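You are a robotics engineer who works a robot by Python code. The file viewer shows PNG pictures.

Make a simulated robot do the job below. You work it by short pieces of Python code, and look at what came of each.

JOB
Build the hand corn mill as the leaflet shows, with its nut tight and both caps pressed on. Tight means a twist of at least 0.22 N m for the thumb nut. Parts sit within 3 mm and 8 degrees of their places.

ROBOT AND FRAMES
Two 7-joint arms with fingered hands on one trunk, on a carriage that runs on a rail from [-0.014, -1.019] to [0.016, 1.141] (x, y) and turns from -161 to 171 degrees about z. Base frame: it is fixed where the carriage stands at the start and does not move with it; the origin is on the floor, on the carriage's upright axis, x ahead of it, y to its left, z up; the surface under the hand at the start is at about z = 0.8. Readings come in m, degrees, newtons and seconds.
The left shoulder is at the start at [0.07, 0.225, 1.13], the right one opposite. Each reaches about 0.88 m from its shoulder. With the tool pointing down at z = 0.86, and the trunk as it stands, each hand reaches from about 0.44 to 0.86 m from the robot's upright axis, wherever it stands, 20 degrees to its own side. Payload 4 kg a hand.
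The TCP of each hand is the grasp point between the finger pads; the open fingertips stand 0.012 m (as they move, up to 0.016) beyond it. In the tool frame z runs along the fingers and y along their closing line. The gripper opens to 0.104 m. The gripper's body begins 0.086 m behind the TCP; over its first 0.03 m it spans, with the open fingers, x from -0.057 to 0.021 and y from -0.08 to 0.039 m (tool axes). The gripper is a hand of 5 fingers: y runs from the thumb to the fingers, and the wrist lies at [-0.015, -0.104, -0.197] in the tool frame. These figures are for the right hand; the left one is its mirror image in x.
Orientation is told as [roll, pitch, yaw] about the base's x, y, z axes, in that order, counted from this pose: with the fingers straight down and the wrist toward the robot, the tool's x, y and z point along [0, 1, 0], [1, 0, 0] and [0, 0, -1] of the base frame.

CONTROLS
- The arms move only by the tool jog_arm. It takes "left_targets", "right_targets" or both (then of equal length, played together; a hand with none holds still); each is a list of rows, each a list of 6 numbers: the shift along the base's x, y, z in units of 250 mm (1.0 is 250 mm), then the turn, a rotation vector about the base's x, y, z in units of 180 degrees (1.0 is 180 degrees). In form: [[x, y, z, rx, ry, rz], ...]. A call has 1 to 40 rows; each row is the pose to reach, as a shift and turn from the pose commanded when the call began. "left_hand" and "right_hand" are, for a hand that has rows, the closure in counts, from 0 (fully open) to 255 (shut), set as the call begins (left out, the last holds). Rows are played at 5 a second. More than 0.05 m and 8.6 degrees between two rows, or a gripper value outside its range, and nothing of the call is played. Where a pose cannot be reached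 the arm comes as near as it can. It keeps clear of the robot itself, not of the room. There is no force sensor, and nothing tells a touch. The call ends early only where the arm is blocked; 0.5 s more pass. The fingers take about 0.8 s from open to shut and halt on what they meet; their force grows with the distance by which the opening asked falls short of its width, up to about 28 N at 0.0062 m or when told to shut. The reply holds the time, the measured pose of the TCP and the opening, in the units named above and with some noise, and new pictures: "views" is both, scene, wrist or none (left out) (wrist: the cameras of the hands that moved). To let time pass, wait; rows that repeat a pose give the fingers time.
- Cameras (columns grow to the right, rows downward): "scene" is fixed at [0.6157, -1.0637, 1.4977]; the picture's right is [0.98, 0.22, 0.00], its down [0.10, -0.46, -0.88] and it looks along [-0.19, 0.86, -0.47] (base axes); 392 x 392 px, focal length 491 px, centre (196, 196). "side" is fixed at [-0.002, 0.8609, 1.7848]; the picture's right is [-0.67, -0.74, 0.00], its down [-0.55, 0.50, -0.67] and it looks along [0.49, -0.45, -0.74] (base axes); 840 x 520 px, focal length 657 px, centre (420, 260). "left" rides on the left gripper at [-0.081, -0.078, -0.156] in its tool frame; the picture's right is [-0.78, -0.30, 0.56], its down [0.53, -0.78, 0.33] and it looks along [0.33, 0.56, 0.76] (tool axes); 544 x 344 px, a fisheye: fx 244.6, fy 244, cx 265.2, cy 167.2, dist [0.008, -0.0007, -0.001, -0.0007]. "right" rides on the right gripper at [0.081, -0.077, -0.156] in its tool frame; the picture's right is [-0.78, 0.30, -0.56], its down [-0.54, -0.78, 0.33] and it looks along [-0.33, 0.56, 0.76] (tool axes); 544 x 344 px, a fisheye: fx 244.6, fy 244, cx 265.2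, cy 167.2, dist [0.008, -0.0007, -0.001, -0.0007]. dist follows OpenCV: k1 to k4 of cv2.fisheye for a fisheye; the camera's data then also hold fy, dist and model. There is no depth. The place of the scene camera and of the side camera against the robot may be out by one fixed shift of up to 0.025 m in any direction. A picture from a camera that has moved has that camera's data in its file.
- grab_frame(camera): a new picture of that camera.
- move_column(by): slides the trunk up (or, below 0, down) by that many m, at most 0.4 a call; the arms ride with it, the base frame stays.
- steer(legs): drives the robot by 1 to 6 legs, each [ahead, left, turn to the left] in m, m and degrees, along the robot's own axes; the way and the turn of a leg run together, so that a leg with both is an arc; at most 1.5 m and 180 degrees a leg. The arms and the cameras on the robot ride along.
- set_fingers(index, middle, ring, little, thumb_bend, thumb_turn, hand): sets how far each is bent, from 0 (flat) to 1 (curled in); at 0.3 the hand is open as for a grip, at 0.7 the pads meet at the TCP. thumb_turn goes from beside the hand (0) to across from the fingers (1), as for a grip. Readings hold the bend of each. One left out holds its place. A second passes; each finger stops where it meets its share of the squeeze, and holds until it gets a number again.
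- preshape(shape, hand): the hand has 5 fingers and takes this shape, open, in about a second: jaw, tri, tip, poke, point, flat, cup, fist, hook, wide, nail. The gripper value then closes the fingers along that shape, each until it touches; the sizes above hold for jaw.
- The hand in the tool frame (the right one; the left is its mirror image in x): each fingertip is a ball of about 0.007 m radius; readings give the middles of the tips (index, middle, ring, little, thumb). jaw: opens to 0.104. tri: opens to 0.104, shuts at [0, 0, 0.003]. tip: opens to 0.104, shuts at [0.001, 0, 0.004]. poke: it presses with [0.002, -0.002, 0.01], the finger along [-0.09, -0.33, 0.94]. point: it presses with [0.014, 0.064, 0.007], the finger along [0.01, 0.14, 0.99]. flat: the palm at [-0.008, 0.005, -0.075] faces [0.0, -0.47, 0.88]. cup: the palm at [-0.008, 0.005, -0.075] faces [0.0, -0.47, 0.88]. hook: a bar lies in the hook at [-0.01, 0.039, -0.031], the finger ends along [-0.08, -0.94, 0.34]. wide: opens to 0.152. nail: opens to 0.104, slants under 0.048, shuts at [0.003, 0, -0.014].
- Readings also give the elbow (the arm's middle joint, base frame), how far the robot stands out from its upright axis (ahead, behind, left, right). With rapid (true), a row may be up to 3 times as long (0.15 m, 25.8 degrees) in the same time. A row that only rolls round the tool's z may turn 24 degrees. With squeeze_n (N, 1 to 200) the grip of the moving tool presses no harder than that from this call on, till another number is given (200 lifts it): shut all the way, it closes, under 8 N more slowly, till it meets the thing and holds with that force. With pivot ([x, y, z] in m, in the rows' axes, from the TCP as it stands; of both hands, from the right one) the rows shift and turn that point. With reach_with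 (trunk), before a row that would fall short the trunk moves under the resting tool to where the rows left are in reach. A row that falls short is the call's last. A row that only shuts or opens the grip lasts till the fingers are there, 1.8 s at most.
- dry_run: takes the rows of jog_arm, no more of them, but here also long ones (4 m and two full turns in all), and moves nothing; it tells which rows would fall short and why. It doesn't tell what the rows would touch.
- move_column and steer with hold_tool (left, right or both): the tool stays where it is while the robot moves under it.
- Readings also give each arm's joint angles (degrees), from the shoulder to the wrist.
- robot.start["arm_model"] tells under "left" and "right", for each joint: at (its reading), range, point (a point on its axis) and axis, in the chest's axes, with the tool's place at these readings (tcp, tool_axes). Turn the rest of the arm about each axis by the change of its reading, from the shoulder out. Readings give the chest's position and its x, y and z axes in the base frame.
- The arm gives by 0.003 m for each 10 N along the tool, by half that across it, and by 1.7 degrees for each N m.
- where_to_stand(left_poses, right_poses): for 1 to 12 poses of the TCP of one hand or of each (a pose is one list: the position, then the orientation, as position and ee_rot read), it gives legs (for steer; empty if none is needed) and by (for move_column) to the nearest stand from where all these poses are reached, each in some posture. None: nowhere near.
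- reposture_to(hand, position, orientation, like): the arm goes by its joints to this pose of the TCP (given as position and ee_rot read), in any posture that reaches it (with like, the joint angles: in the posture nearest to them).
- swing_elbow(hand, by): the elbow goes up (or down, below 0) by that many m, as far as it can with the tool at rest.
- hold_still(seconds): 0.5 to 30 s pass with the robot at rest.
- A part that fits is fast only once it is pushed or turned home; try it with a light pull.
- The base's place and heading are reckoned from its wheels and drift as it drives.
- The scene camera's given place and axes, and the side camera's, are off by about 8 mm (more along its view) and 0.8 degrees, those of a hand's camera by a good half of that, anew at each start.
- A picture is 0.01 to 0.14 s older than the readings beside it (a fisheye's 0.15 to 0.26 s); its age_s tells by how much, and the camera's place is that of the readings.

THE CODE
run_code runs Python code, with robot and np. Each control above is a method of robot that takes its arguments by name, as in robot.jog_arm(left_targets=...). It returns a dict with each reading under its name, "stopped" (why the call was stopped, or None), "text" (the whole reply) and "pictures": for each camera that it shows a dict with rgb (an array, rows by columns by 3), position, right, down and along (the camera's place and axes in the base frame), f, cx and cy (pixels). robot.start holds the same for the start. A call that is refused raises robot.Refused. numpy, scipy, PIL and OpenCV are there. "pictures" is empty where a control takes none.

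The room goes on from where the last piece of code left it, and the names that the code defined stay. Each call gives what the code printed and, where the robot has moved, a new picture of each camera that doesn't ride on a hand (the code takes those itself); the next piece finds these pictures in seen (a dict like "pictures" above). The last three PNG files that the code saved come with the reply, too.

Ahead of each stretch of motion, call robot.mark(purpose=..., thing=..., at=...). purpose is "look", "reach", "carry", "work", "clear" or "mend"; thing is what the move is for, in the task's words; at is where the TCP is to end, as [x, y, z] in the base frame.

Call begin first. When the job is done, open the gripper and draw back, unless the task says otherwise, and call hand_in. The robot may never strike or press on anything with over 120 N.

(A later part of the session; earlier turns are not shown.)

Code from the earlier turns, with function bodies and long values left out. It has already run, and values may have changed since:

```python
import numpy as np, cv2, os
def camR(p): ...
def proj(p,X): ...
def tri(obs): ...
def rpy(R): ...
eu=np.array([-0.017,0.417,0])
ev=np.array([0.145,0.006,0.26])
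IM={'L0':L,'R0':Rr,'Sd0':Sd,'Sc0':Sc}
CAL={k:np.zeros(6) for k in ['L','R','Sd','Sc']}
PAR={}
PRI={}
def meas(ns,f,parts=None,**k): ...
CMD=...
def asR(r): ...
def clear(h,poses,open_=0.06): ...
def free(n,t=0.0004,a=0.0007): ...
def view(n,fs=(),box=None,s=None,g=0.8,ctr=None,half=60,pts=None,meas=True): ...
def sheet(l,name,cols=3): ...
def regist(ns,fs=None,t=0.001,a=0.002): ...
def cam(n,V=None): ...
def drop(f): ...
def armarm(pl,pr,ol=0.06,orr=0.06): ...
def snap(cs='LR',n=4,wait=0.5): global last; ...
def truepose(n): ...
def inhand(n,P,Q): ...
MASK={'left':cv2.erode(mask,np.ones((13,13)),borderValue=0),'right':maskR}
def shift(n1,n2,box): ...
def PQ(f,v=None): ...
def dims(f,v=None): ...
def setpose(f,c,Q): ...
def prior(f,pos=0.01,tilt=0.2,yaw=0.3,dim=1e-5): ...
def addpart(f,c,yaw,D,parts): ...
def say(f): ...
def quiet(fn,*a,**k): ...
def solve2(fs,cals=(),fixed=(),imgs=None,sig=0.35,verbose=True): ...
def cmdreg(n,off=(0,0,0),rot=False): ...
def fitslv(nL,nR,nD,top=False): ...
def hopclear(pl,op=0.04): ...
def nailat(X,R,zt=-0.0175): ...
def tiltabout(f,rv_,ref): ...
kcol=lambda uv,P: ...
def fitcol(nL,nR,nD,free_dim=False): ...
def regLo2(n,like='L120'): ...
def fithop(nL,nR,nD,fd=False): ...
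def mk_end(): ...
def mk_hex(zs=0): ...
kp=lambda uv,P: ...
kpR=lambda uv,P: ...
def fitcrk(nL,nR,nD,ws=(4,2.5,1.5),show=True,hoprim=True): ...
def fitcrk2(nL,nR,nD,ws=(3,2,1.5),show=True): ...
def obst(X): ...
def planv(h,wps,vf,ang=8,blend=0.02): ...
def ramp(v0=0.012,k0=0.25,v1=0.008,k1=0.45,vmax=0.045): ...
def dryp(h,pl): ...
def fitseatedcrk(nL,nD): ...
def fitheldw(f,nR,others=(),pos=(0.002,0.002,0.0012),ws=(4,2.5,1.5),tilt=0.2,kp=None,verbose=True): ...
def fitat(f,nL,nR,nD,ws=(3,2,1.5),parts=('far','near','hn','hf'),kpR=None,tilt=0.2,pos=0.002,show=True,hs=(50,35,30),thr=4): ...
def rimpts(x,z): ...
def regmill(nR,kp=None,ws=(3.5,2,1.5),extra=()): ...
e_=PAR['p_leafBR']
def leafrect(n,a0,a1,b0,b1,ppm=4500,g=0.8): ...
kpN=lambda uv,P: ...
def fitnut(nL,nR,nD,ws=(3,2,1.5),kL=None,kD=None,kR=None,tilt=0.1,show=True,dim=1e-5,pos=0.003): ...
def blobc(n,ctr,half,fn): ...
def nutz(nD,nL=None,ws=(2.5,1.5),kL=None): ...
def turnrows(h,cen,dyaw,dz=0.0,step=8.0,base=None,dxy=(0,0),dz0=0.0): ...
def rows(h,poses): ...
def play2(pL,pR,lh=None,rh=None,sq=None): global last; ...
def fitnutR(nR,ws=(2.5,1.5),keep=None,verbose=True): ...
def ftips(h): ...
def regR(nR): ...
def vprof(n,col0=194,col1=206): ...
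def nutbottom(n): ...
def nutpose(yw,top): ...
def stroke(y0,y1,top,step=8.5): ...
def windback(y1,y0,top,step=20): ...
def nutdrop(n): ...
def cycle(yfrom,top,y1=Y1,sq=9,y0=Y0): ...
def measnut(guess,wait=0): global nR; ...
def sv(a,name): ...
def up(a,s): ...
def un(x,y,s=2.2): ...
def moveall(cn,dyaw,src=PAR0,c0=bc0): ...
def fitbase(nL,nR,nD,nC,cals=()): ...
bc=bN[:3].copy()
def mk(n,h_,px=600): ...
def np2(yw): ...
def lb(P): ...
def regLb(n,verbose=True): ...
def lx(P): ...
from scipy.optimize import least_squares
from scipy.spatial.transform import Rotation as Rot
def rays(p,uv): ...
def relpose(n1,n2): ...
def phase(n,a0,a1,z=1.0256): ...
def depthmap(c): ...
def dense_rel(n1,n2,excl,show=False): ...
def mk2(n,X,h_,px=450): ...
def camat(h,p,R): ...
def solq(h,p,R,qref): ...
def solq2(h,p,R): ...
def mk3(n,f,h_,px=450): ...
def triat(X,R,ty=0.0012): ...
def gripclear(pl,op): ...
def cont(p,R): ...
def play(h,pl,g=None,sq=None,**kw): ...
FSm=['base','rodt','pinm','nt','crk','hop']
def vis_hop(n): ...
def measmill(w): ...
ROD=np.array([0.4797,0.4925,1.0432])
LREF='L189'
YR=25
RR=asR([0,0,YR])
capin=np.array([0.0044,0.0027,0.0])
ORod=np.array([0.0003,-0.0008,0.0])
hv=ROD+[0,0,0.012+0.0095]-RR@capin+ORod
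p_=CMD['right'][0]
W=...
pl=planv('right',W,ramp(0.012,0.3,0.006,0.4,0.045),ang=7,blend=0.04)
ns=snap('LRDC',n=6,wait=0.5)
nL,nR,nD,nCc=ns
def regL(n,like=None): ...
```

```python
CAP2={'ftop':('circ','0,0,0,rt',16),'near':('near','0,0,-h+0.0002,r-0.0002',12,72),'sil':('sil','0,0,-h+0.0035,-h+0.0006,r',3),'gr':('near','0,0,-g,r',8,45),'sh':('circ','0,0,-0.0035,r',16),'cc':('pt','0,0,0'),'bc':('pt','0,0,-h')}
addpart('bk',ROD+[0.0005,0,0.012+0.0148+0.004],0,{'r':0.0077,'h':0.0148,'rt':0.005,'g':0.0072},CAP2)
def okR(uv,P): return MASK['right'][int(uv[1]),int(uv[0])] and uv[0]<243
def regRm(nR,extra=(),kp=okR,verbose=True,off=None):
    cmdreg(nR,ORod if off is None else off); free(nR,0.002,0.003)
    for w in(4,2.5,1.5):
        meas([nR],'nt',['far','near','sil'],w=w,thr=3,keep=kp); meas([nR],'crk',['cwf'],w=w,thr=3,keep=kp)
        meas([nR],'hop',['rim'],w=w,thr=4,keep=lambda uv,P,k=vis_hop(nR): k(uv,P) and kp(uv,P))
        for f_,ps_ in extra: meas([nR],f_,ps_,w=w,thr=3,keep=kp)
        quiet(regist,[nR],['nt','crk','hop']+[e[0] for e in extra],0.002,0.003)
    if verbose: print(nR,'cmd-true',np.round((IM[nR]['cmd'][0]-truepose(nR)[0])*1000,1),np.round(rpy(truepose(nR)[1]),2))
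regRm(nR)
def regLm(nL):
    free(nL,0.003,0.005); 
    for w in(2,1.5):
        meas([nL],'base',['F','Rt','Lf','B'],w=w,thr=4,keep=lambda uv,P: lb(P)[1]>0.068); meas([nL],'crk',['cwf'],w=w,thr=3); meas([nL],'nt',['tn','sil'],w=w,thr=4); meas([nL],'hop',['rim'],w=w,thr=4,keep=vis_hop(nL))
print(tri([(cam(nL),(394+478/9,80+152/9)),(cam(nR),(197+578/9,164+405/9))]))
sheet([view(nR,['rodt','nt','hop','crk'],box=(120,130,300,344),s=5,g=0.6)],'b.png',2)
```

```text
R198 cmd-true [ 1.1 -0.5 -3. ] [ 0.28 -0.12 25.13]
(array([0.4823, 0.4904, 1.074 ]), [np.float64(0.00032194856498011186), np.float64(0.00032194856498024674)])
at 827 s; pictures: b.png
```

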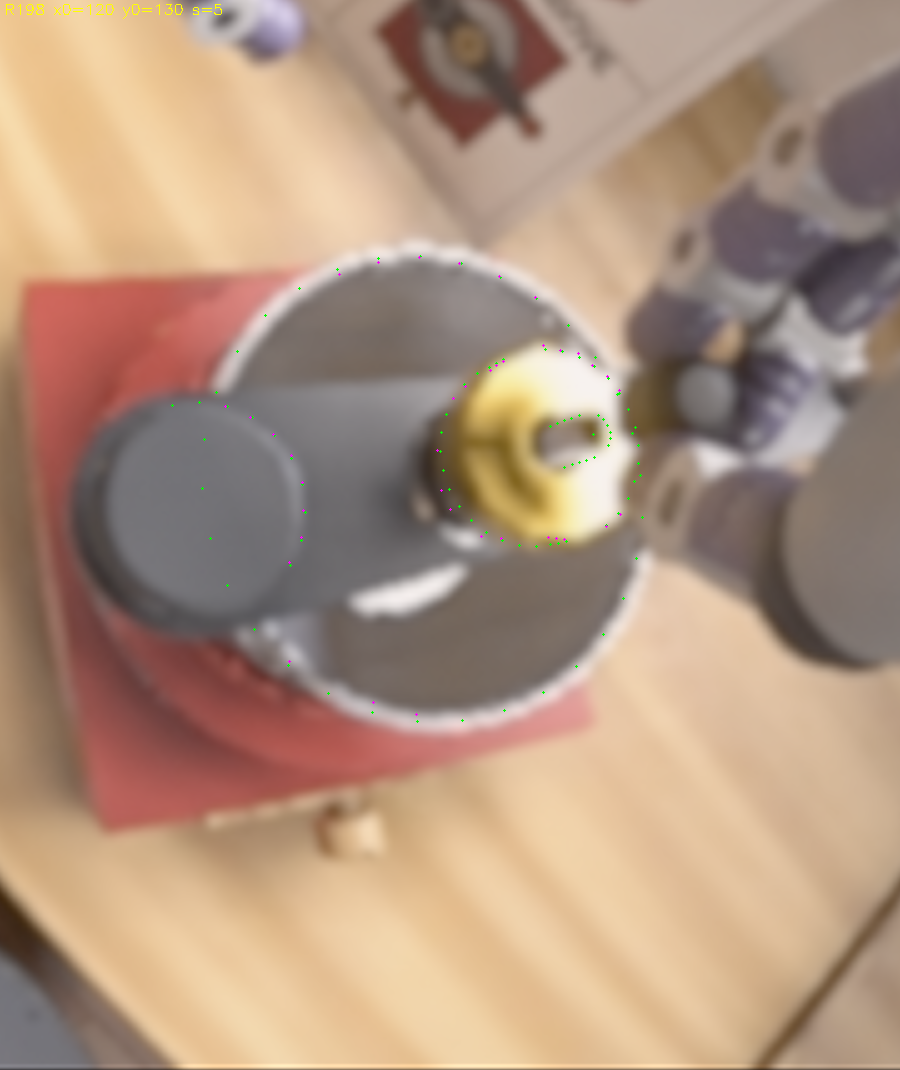

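```python
PAR['bk'][:3]=[0.4815,0.491,1.0742]
def meascap(f,nL,nR,nD,w):
    drop(f); c,Q=PQ(f)
    meas([nL],f,['ftop','near','gr'],w=w,thr=2)
    meas([nL],f,['sil'],w=w,thr=3)
    meas([nR],f,['ftop'],w=w,thr=1.5); meas([nR],f,['near'],w=w,thr=3,keep=lambda uv,P: abs((P-c)@CMD['right'][1]@[0.33,0.94,0])<0.005)
    if nD: meas([nD],f,['ftop'],w=min(w,1.5),thr=2); meas([nD],f,['near'],w=min(w,1.5),thr=3,keep=lambda uv,P: abs((P-c)@CMD['right'][1]@[0.33,0.94,0])<0.006)
prior('bk',0.004,0.2,1e-5,0.0008)
regLm(nL); free(nR,0.002,0.003)
for w in(3,2,1.5):
    meascap('bk',nL,nR,nD,w); solve2(['bk'],[nL,nR],verbose=(w==1.5),imgs=[nL,nR,nD])
say('bk'); c,Q=PQ('bk'); print('bottom - rod mm',np.round((c+Q@[0,0,-dims('bk')['h']]-ROD)*1000,1))
print(nR,'cmd-true',np.round((IM[nR]['cmd'][0]-truepose(nR)[0])*1000,1))
sheet([view(nL,['bk','rodt'],ctr=ROD+[0,0,0.016],half=40,s=11,g=0.6),view(nR,['bk','rodt'],ctr=ROD+[0,0,0.016],half=30,s=14,g=0.6),view(nD,['bk','rodt'],ctr=ROD+[0,0,0.016],half=18,s=24,g=0.6)],'a.png',2)
```

```text
calL198 [ 2.3  0.4  0.9 -1.1 -1.4  0.7] +- [1.3 1.3 1.6 4.8 4.8 4.9]
calR198 [-1.1  0.8  0.2  0.6  0.8  0.1] +- [1.1 0.9 1.5 2.9 2.9 3. ]
bk [ 483.5  490.9 1072.   -10.5  -32.9   -0. ] +- [ 1.4  1.1  1.9 14.6 17.1  0. ]
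{('L198', 'bk'): (39, 0.15), ('R198', 'bk'): (24, 0.21), ('Sd198', 'bk'): (22, 0.14)}
bk c [0.4835 0.4909 1.072 ] from rod mm [ 3.9 -1. ] axis deg [-1.9  0.6] yaw -0.0 {'r': np.float64(7.8), 'h': np.float64(15.4), 'rt': np.float64(4.7), 'g': np.float64(7.4)}
bottom - rod mm [ 4.3 -1.7 13.4]
R198 cmd-true [ 0.4 -0.4 -1.4]
at 827 s; pictures: a.png
```

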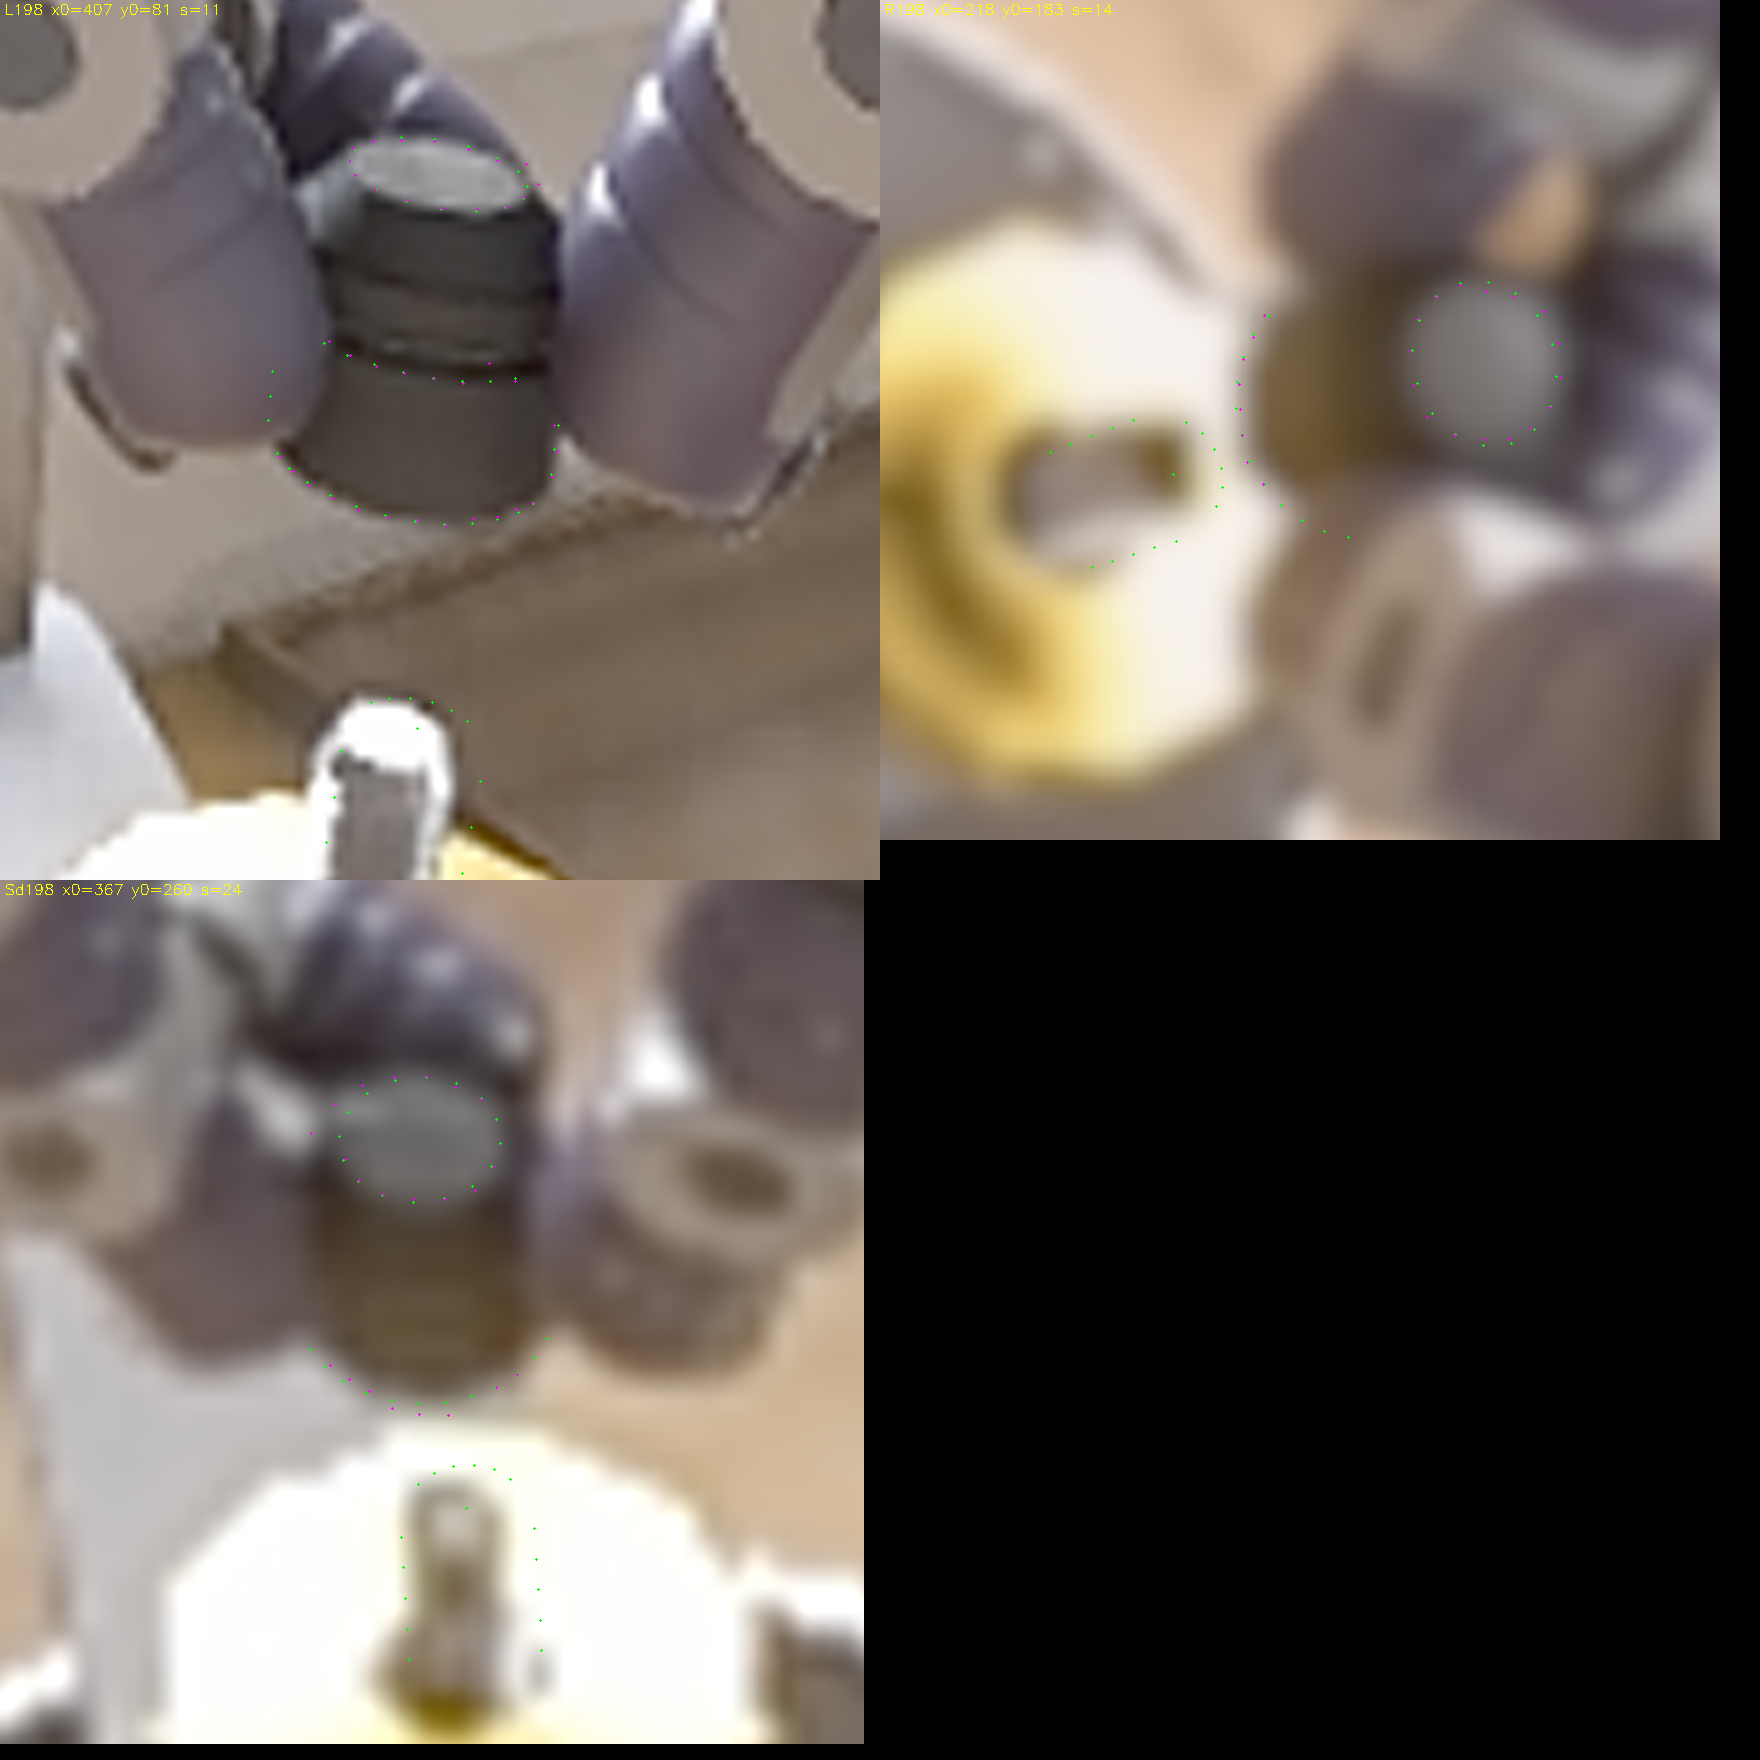

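```python
def regLm(nL,verbose=True,kp=None):
    quiet(regL,nL); free(nL,0.003,0.012); kp=kp or (lambda uv,P: True)
    for w in(2,1.5):
        meas([nL],'base',['F','Rt','Lf','B'],w=w,thr=4,keep=lambda uv,P: lb(P)[1]>0.068); meas([nL],'crk',['cwf'],w=w,thr=3); meas([nL],'nt',['tn','sil'],w=w,thr=4,keep=kp); meas([nL],'hop',['rim'],w=w,thr=4,keep=vis_hop(nL))
def regL2(nL,like=None):
    """left picture registered to the reference by small image shifts of near things"""
    like=like or LREF; quiet(regL,nL,like); bx=[(410,245,485,335),(350,185,400,260),(315,235,365,340),(215,85,290,125),(255,195,325,250)]
    Z=[1.0,0.973,0.87,None,None]; c=cam(like); X=[];uv2=[]
    for b,z in zip(bx,Z):
        s,q=shift(like,nL,b); u=np.array([(b[0]+b[2])/2,(b[1]+b[3])/2]); d=(rays(c,u)@camR(c).T)[0]; o=c['position']; nrm=np.cross(eu,ev)
        if q>0.85: X.append(o+d*((z-o[2])/d[2] if z else ((e_-o)@nrm)/(d@nrm))); uv2.append(u+s)
    X=np.array(X); uv2=np.array(uv2); x0=CAL[nL].copy()
    f=lambda x: np.r_[(proj(cam(nL,{'cal'+nL:x0+x}),X)-uv2).ravel()/0.15,x/np.r_[[0.001]*3,[0.002]*3]]
    s=least_squares(f,np.zeros(6),x_scale=1e-3); CAL[nL]=x0+s.x; print(nL,'moved',np.round(s.x*1000,2),len(X))
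regL2(nL); regRm(nR)
PAR['bk'][:3]=[0.4815,0.491,1.0742]; prior('bk',0.004,0.2,1e-5,0.0008)
for w in(3,2,1.5):
    meascap('bk',nL,nR,nD,w); solve2(['bk'],[nR],fixed=['nt','crk','hop'],verbose=(w==1.5),imgs=[nL,nR,nD])
def saycap(f,T):
    say(f); c,Q=PQ(f); b=c+Q@[0,0,-dims(f)['h']]; print('bottom - tip mm',np.round((b-T)*1000,1)); return b
saycap('bk',ROD); print(nR,'cmd-true',np.round((IM[nR]['cmd'][0]-truepose(nR)[0])*1000,1), 'in hand',np.round(inhand(nR,*PQ('bk'))[0]*1000,1))
sheet([view(nL,['bk','rodt'],ctr=ROD+[0,0,0.016],half=40,s=11,g=0.6),view(nR,['bk','rodt'],ctr=ROD+[0,0,0.016],half=30,s=14,g=0.6),view(nD,['bk','rodt'],ctr=ROD+[0,0,0.016],half=18,s=24,g=0.6)],'a.png',2)
```

```text
L198 moved [-0.08  0.24  0.25  0.67  0.9  -0.36] 5
R198 cmd-true [ 1.1 -0.5 -3. ] [ 0.28 -0.12 25.13]
calR198 [-2.2  1.   0.9  0.8 -1.9 -0.1] +- [0.6 0.6 0.6 2.3 2.1 2.5]
bk [ 481.7  491.5 1074.5  -43.7  -54.3   -0. ] +- [ 0.2  0.2  0.1 12.4 16.   0. ]
{('R198', 'nt'): (21, 0.35), ('R198', 'crk'): (8, 0.22), ('R198', 'hop'): (9, 0.69), ('L198', 'bk'): (39, 0.16), ('R198', 'bk'): (23, 0.22), ('Sd198', 'bk'): (24, 0.3)}
bk c [0.4817 0.4915 1.0745] from rod mm [ 2.1 -0.4] axis deg [-3.1  2.5] yaw -0.0 {'r': np.float64(8.1), 'h': np.float64(15.8), 'rt': np.float64(4.6), 'g': np.float64(7.4)}
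bottom - tip mm [ 2.9 -1.7 15.5]
R198 cmd-true [ 1.1 -0.7 -2.3] in hand [ 2.5  5.  -7.4]
at 827 s; pictures: a.png
```

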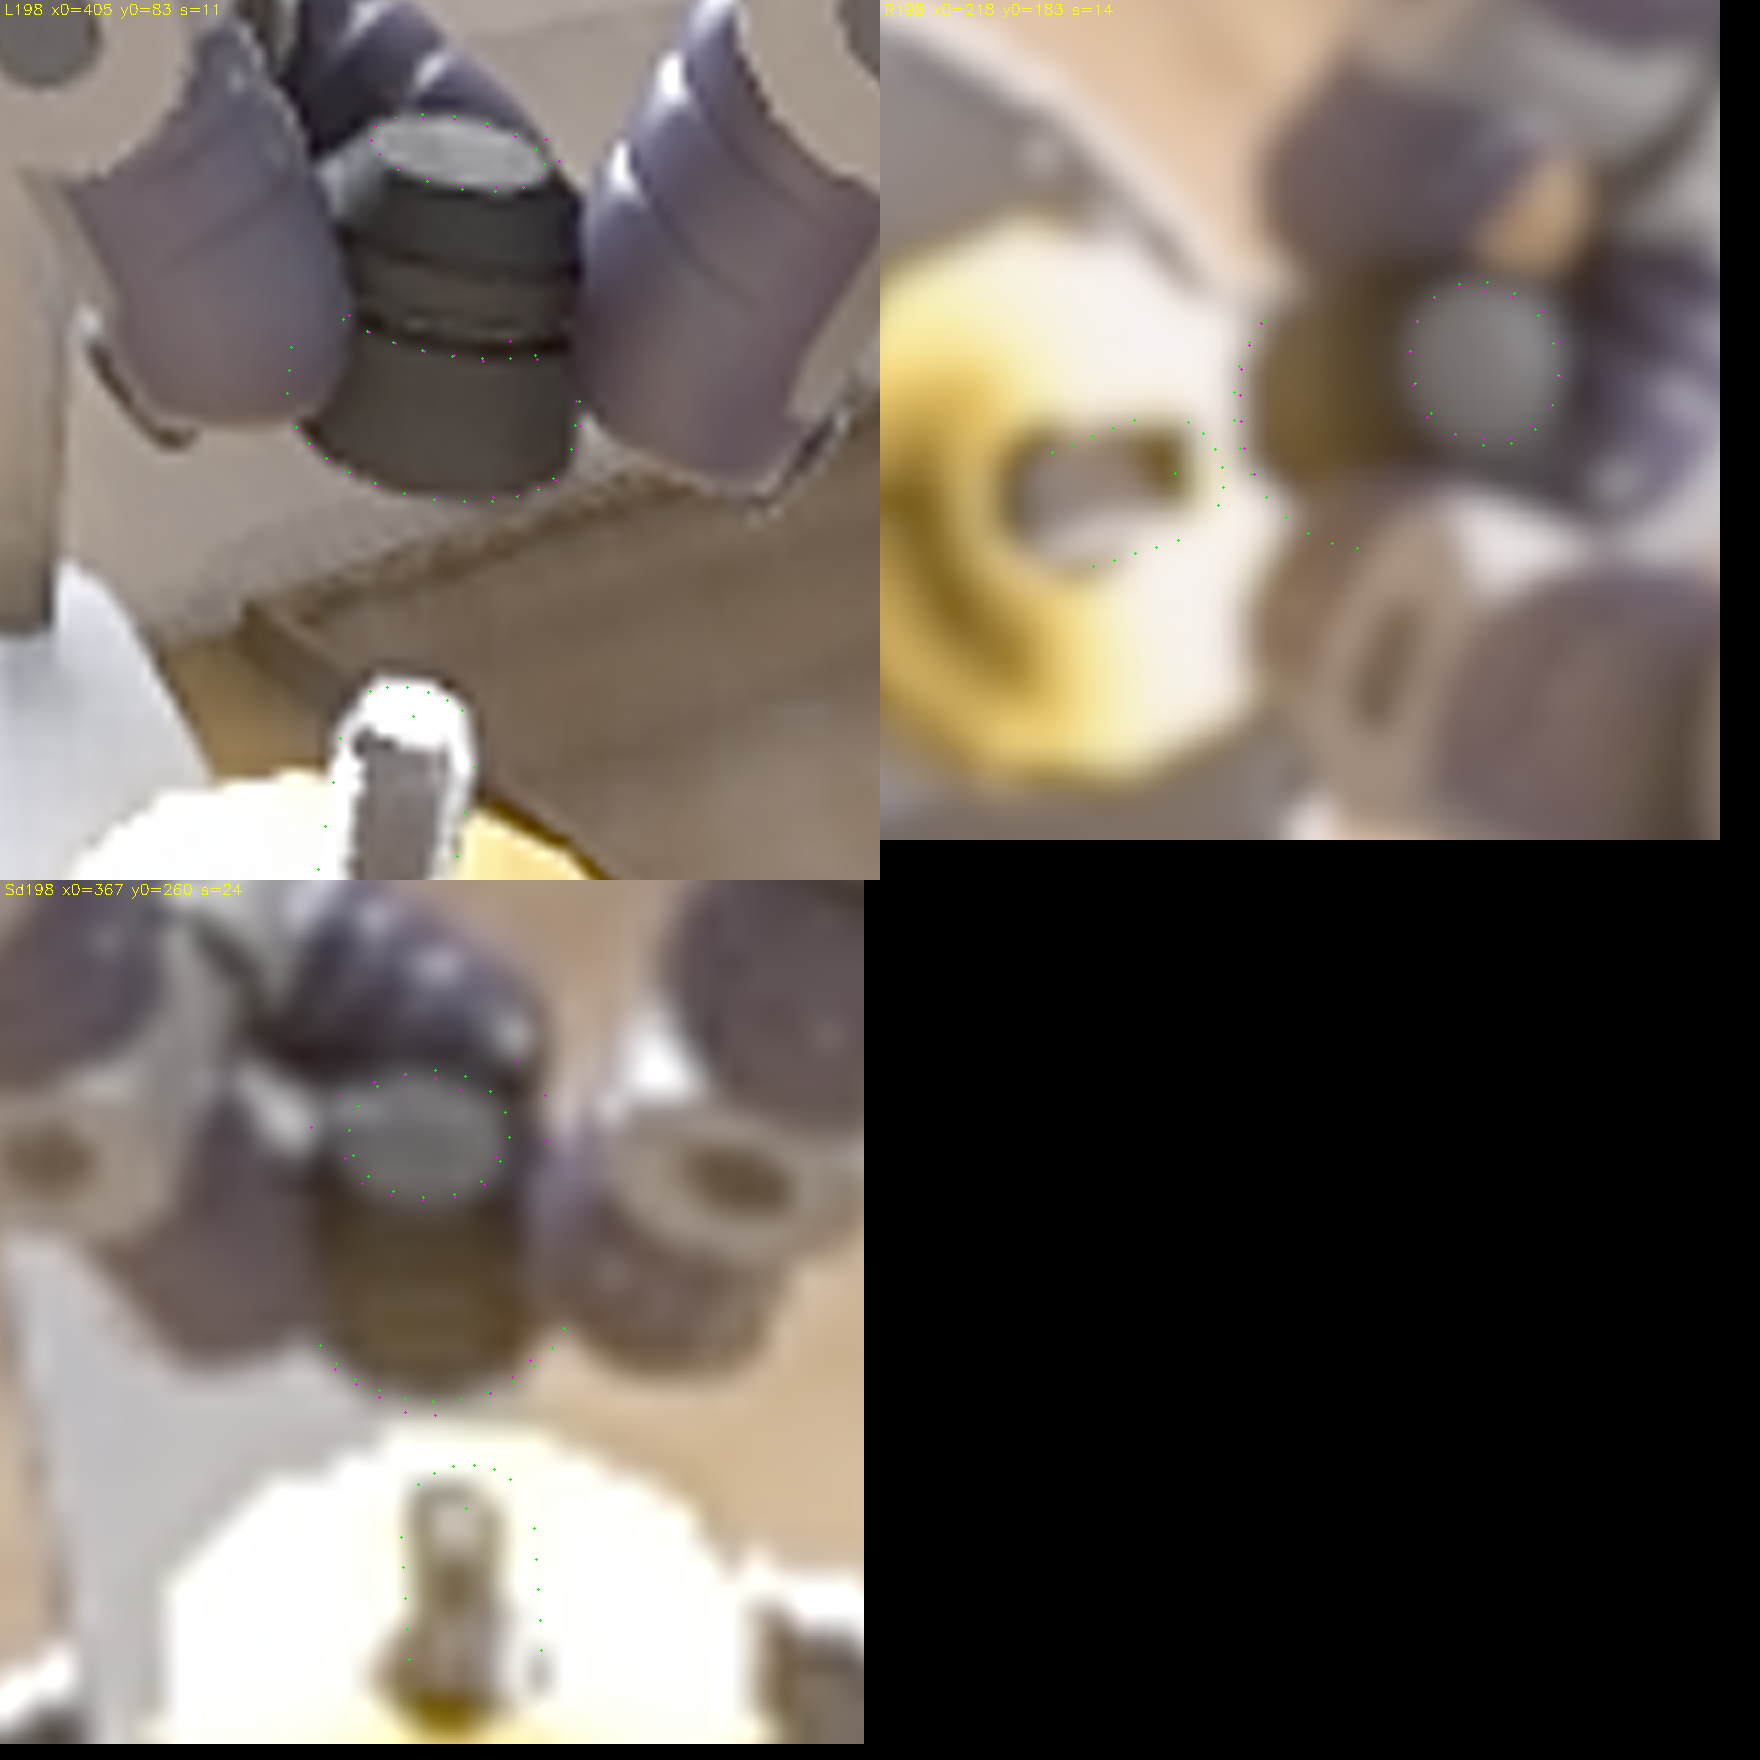

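```python
def capmove(f,T,dz,level=0.7):
    """hand pose that brings the mouth of cap f to T+dz, levelled"""
    c,Q=PQ(f); hh=dims(f)['h']; b=c+Q@[0,0,-hh]; v_=PAR[f]; dR=Rot.from_rotvec([-v_[3]*level,-v_[4]*level,0]).as_matrix()
    p,R=CMD['right']; b2=np.array(T)+[0,0,dz]; Q2=dR@Q
    return (b2+dR@(p-b),dR@R),(b2+Q2@[0,0,hh],Q2)
tgt,new=capmove('bk',ROD,0.003)
p_,R_=CMD['right']; print(np.round((tgt[0]-p_)*1000,1),rpy(tgt[1]))
mid=(np.r_[tgt[0][:2],p_[2]-0.005],tgt[1])
r=play('right',[mid,(np.r_[tgt[0][:2],p_[2]-0.010],tgt[1]),tgt]); setpose('bk',*new); print(ftips('right'))
def fitcap(f,T,dimsig=0.0003,tilt=0.08,show=True,regf=None):
    global nL,nR,nD
    nL,nR,nD=snap('LRD',n=6,wait=0.5); regL2(nL); (regf or regRm)(nR); prior(f,0.003,tilt,1e-5,dimsig)
    for w in(2.5,2,1.5):
        meascap(f,nL,nR,nD,w); solve2([f],[nR],fixed=['nt','crk','hop','pinm','rodt'],verbose=(w==1.5),imgs=[nL,nR,nD])
    b=saycap(f,T); print(nR,'cmd-true',np.round((IM[nR]['cmd'][0]-truepose(nR)[0])*1000,1), 'in hand',np.round(inhand(nR,*PQ(f))[0]*1000,1))
    if show: sheet([view(nL,[f,'rodt','pinm'],ctr=b,half=40,s=11,g=0.6),view(nR,[f,'rodt','pinm'],ctr=b,half=30,s=14,g=0.6),view(nD,[f,'rodt','pinm'],ctr=b,half=18,s=24,g=0.6)],'a.png',2)
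fitcap('bk',ROD)
```

```text
[ -2.7   1.5 -12.6] [ 2.5086  1.2344 25.027 ]
t 827.4 right pos [0.4779, 0.4891, 1.0521] err mm [ 1.2  1.1 -0. ] rot [2.6, 1.3, 25.2] open 0.0039 q [98.5, -4.2, -94.2, 91.9, -116.0, 72.4, -101.7]
[[9.8, 13.8, 5.4], [-8.2, 8.8, 3.7], [1.1, -9.1, 3.4]]
L199 tcp from cam [0.5377 0.6025 0.9913] [-27.7  -23.6    3.63] minus cmd mm [ 2.3 -1.3 -2.3]
R199 tcp from cam [0.4771 0.4884 1.0528] [ 2.68  1.13 25.14] minus cmd mm [0.3 0.3 0.6]
L199 moved [ 0.07 -0.03  0.04  0.75  0.47 -0.01] 5
R199 cmd-true [ 0.4 -0.5 -0.2] [ 2.75  1.12 25.21]
calR199 [-1.1 -0.7 -0.2  3.6 -0.7  0.2] +- [0.6 0.6 0.7 2.5 2.3 2.6]
bk [ 479.9  492.1 1059.2   -6.8   -3.8    0. ] +- [ 0.2  0.2  0.2 13.9 14.5  0. ]
{('R199', 'nt'): (11, 0.36), ('R199', 'crk'): (7, 0.16), ('R199', 'hop'): (9, 0.51), ('L199', 'bk'): (38, 0.17), ('R199', 'bk'): (19, 0.35), ('Sd199', 'bk'): (24, 0.37)}
bk c [0.4799 0.4921 1.0592] from rod mm [0.3 0.2] axis deg [-0.2  0.4] yaw 0.0 {'r': np.float64(8.0), 'h': np.float64(15.7), 'rt': np.float64(4.9), 'g': np.float64(7.5)}
bottom - tip mm [ 0.3 -0.5  0.3]
R199 cmd-true [ 0.6 -0.2 -0.4] in hand [ 2.2  4.9 -6.7]
at 828 s; pictures: scene, side, a.png
```

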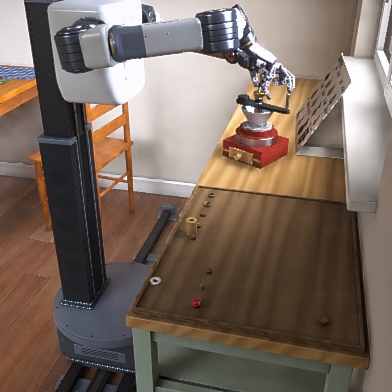

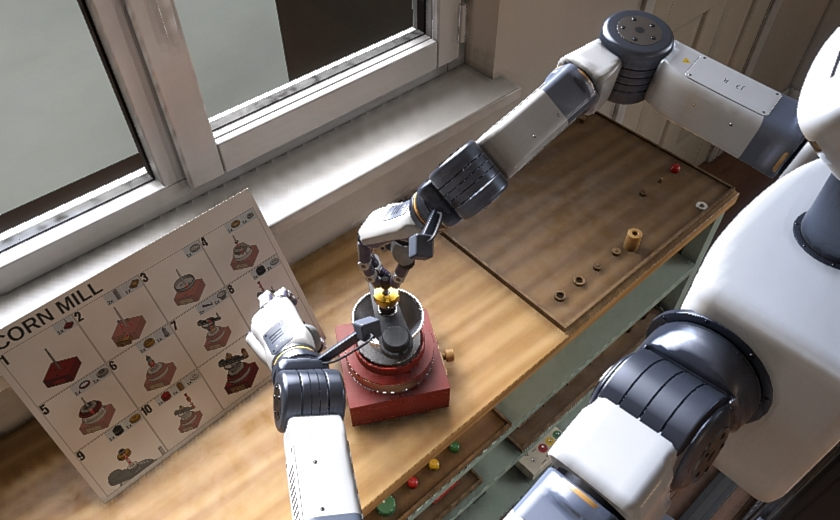

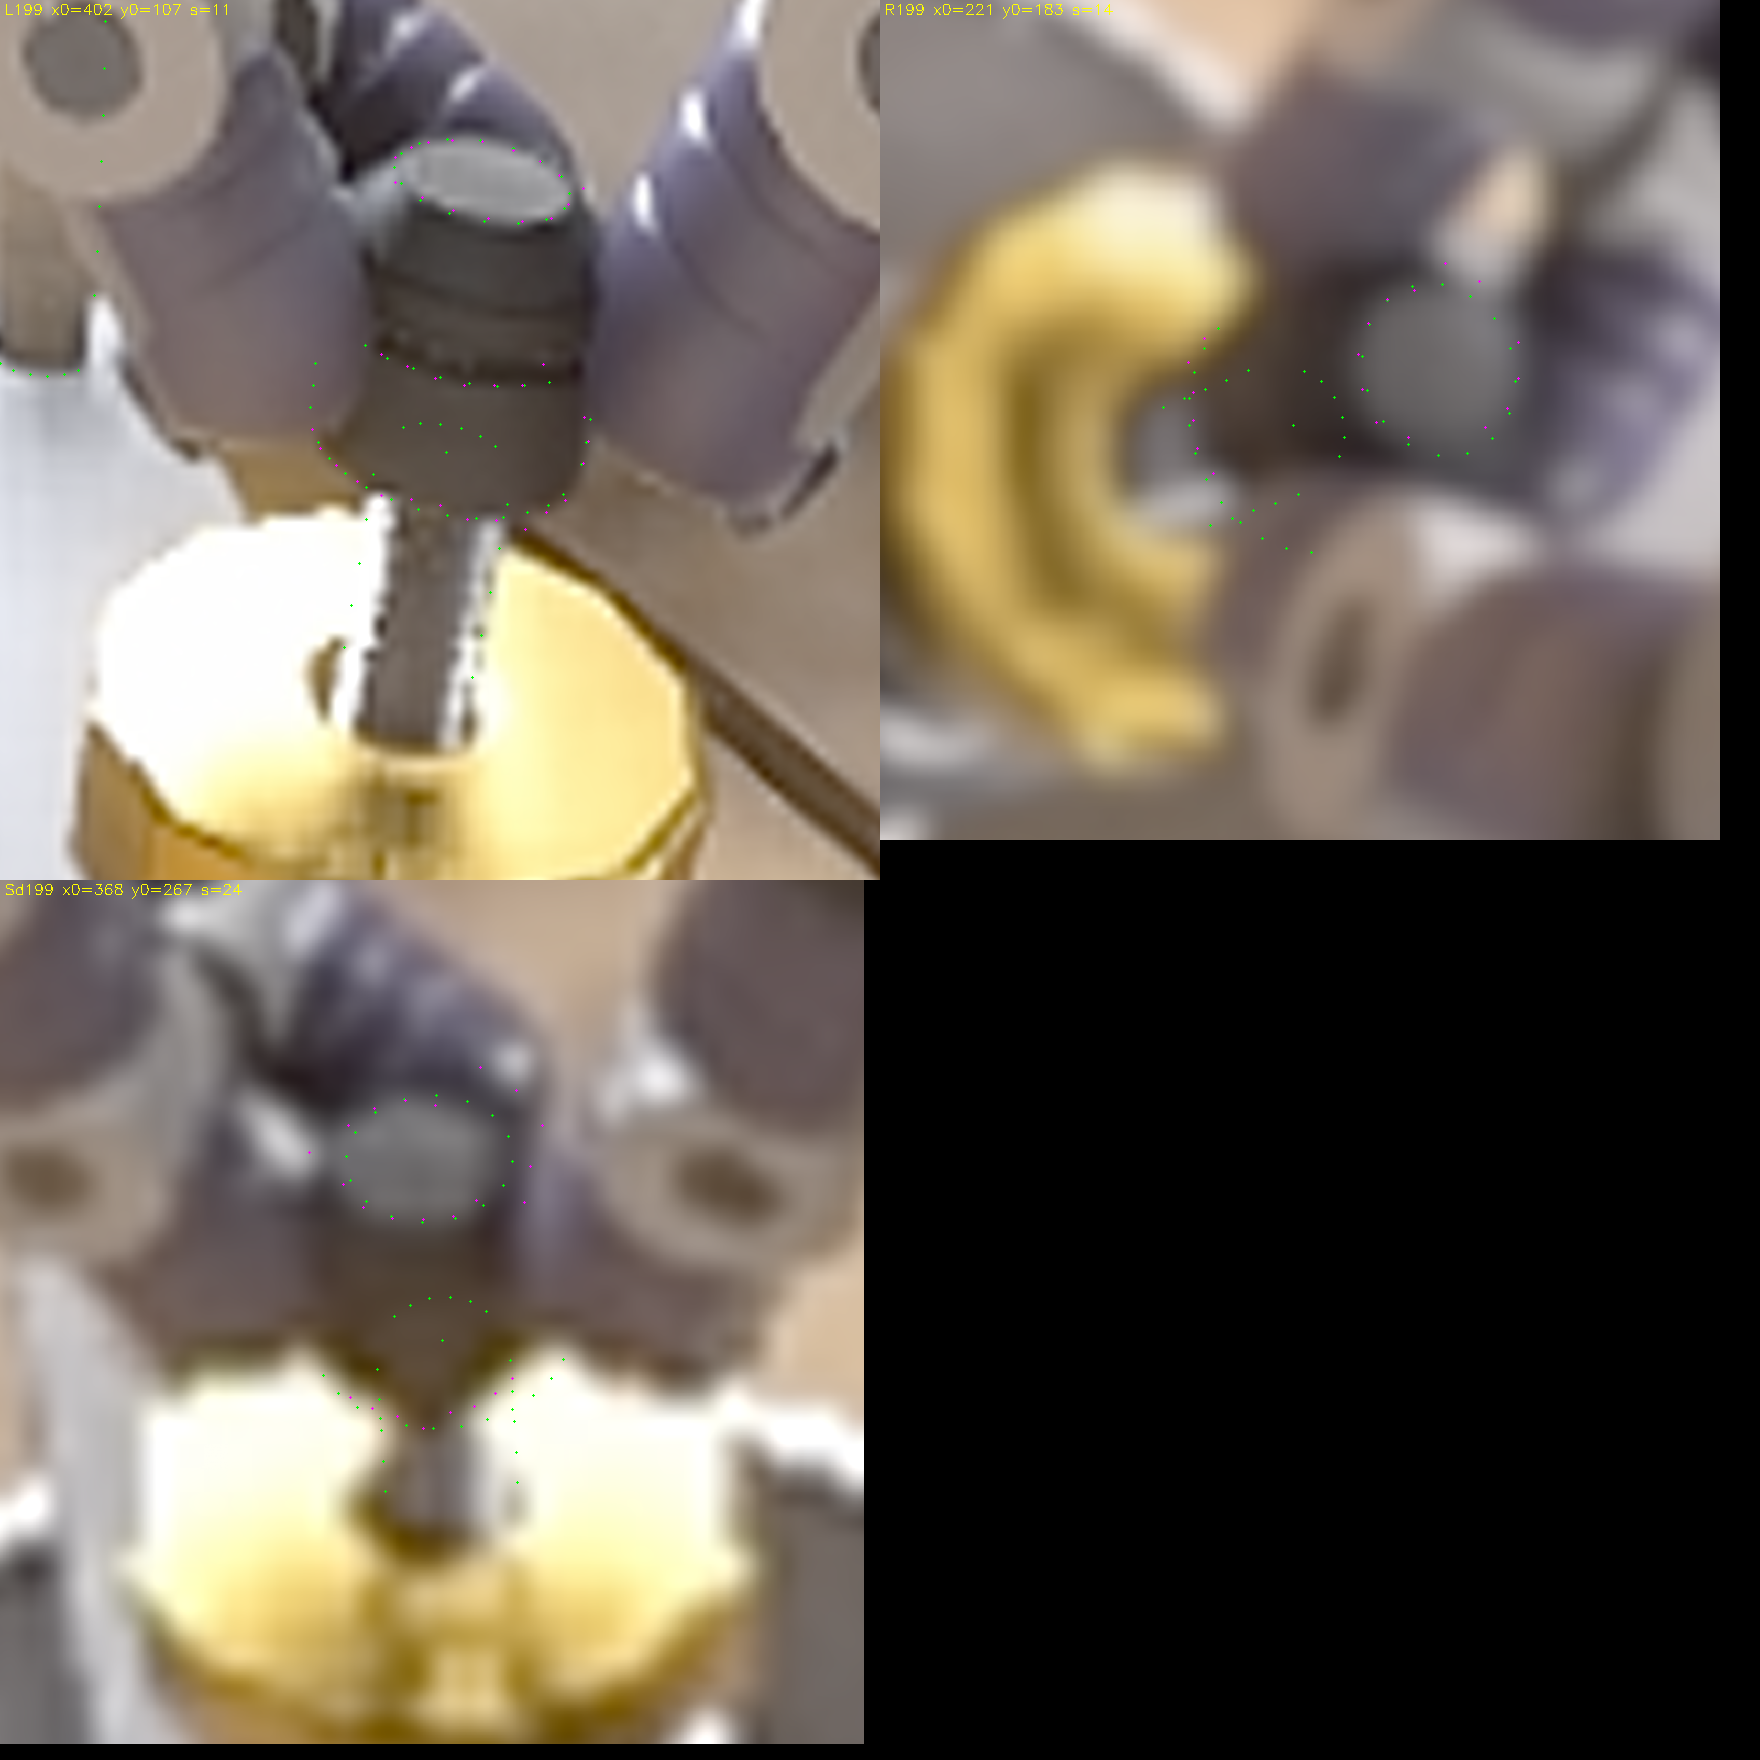

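```python
p_,R_=CMD['right']; robot.mark(purpose='work',thing='black cap',at=[float(x) for x in p_+[0,0,-0.006]])
r=play('right',[(p_+[-0.0002,0.0003,-dz],R_) for dz in(0.0012,0.003,0.0048,0.006)]); print(ftips('right'))
PAR['bk'][2]-=0.005
fitcap('bk',ROD)
```

```text
t 829.2 right pos [0.4773, 0.488, 1.045] err mm [ 0.8 -0.3 -1.1] rot [2.5, 1.2, 25.2] open 0.0039 q [95.8, -4.2, -92.5, 91.9, -118.5, 74.3, -102.5]
[[9.8, 12.6, 3.8], [-8.7, 7.2, 4.7], [0.2, -9.9, 3.4]]
L200 tcp from cam [0.5377 0.6024 0.9914] [-27.69 -23.6    3.62] minus cmd mm [ 2.3 -1.4 -2.2]
R200 tcp from cam [0.4778 0.4876 1.046 ] [ 2.62  1.1  25.12] minus cmd mm [ 1.3 -0.8 -0.2]
L200 moved [ 0.02  0.33  0.21  0.59  0.98 -0.43] 5
R200 cmd-true [-0.6 -0.5  0.5] [ 2.75  1.14 25.21]
calR200 [-0.6  0.5 -0.9  2.8 -0.1  1. ] +- [0.6 0.6 0.7 2.5 2.4 2.6]
bk [ 479.1  492.2 1052.9   54.8   17.3    0. ] +- [ 0.2  0.2  0.2 13.9 13.9  0. ]
{('R200', 'nt'): (11, 0.63), ('R200', 'crk'): (7, 0.34), ('R200', 'hop'): (10, 0.51), ('L200', 'bk'): (40, 0.21), ('R200', 'bk'): (15, 0.3), ('Sd200', 'bk'): (19, 0.55)}
bk c [0.4791 0.4922 1.0529] from rod mm [-0.5  0.3] axis deg [ 1.  -3.1] yaw 0.0 {'r': np.float64(7.9), 'h': np.float64(15.8), 'rt': np.float64(5.0), 'g': np.float64(7.0)}
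bottom - tip mm [-0.8  0.6 -6. ]
R200 cmd-true [-0.7 -0.3  1.2] in hand [ 2.8  3.1 -7.9]
at 830 s; pictures: scene, side, a.png
```

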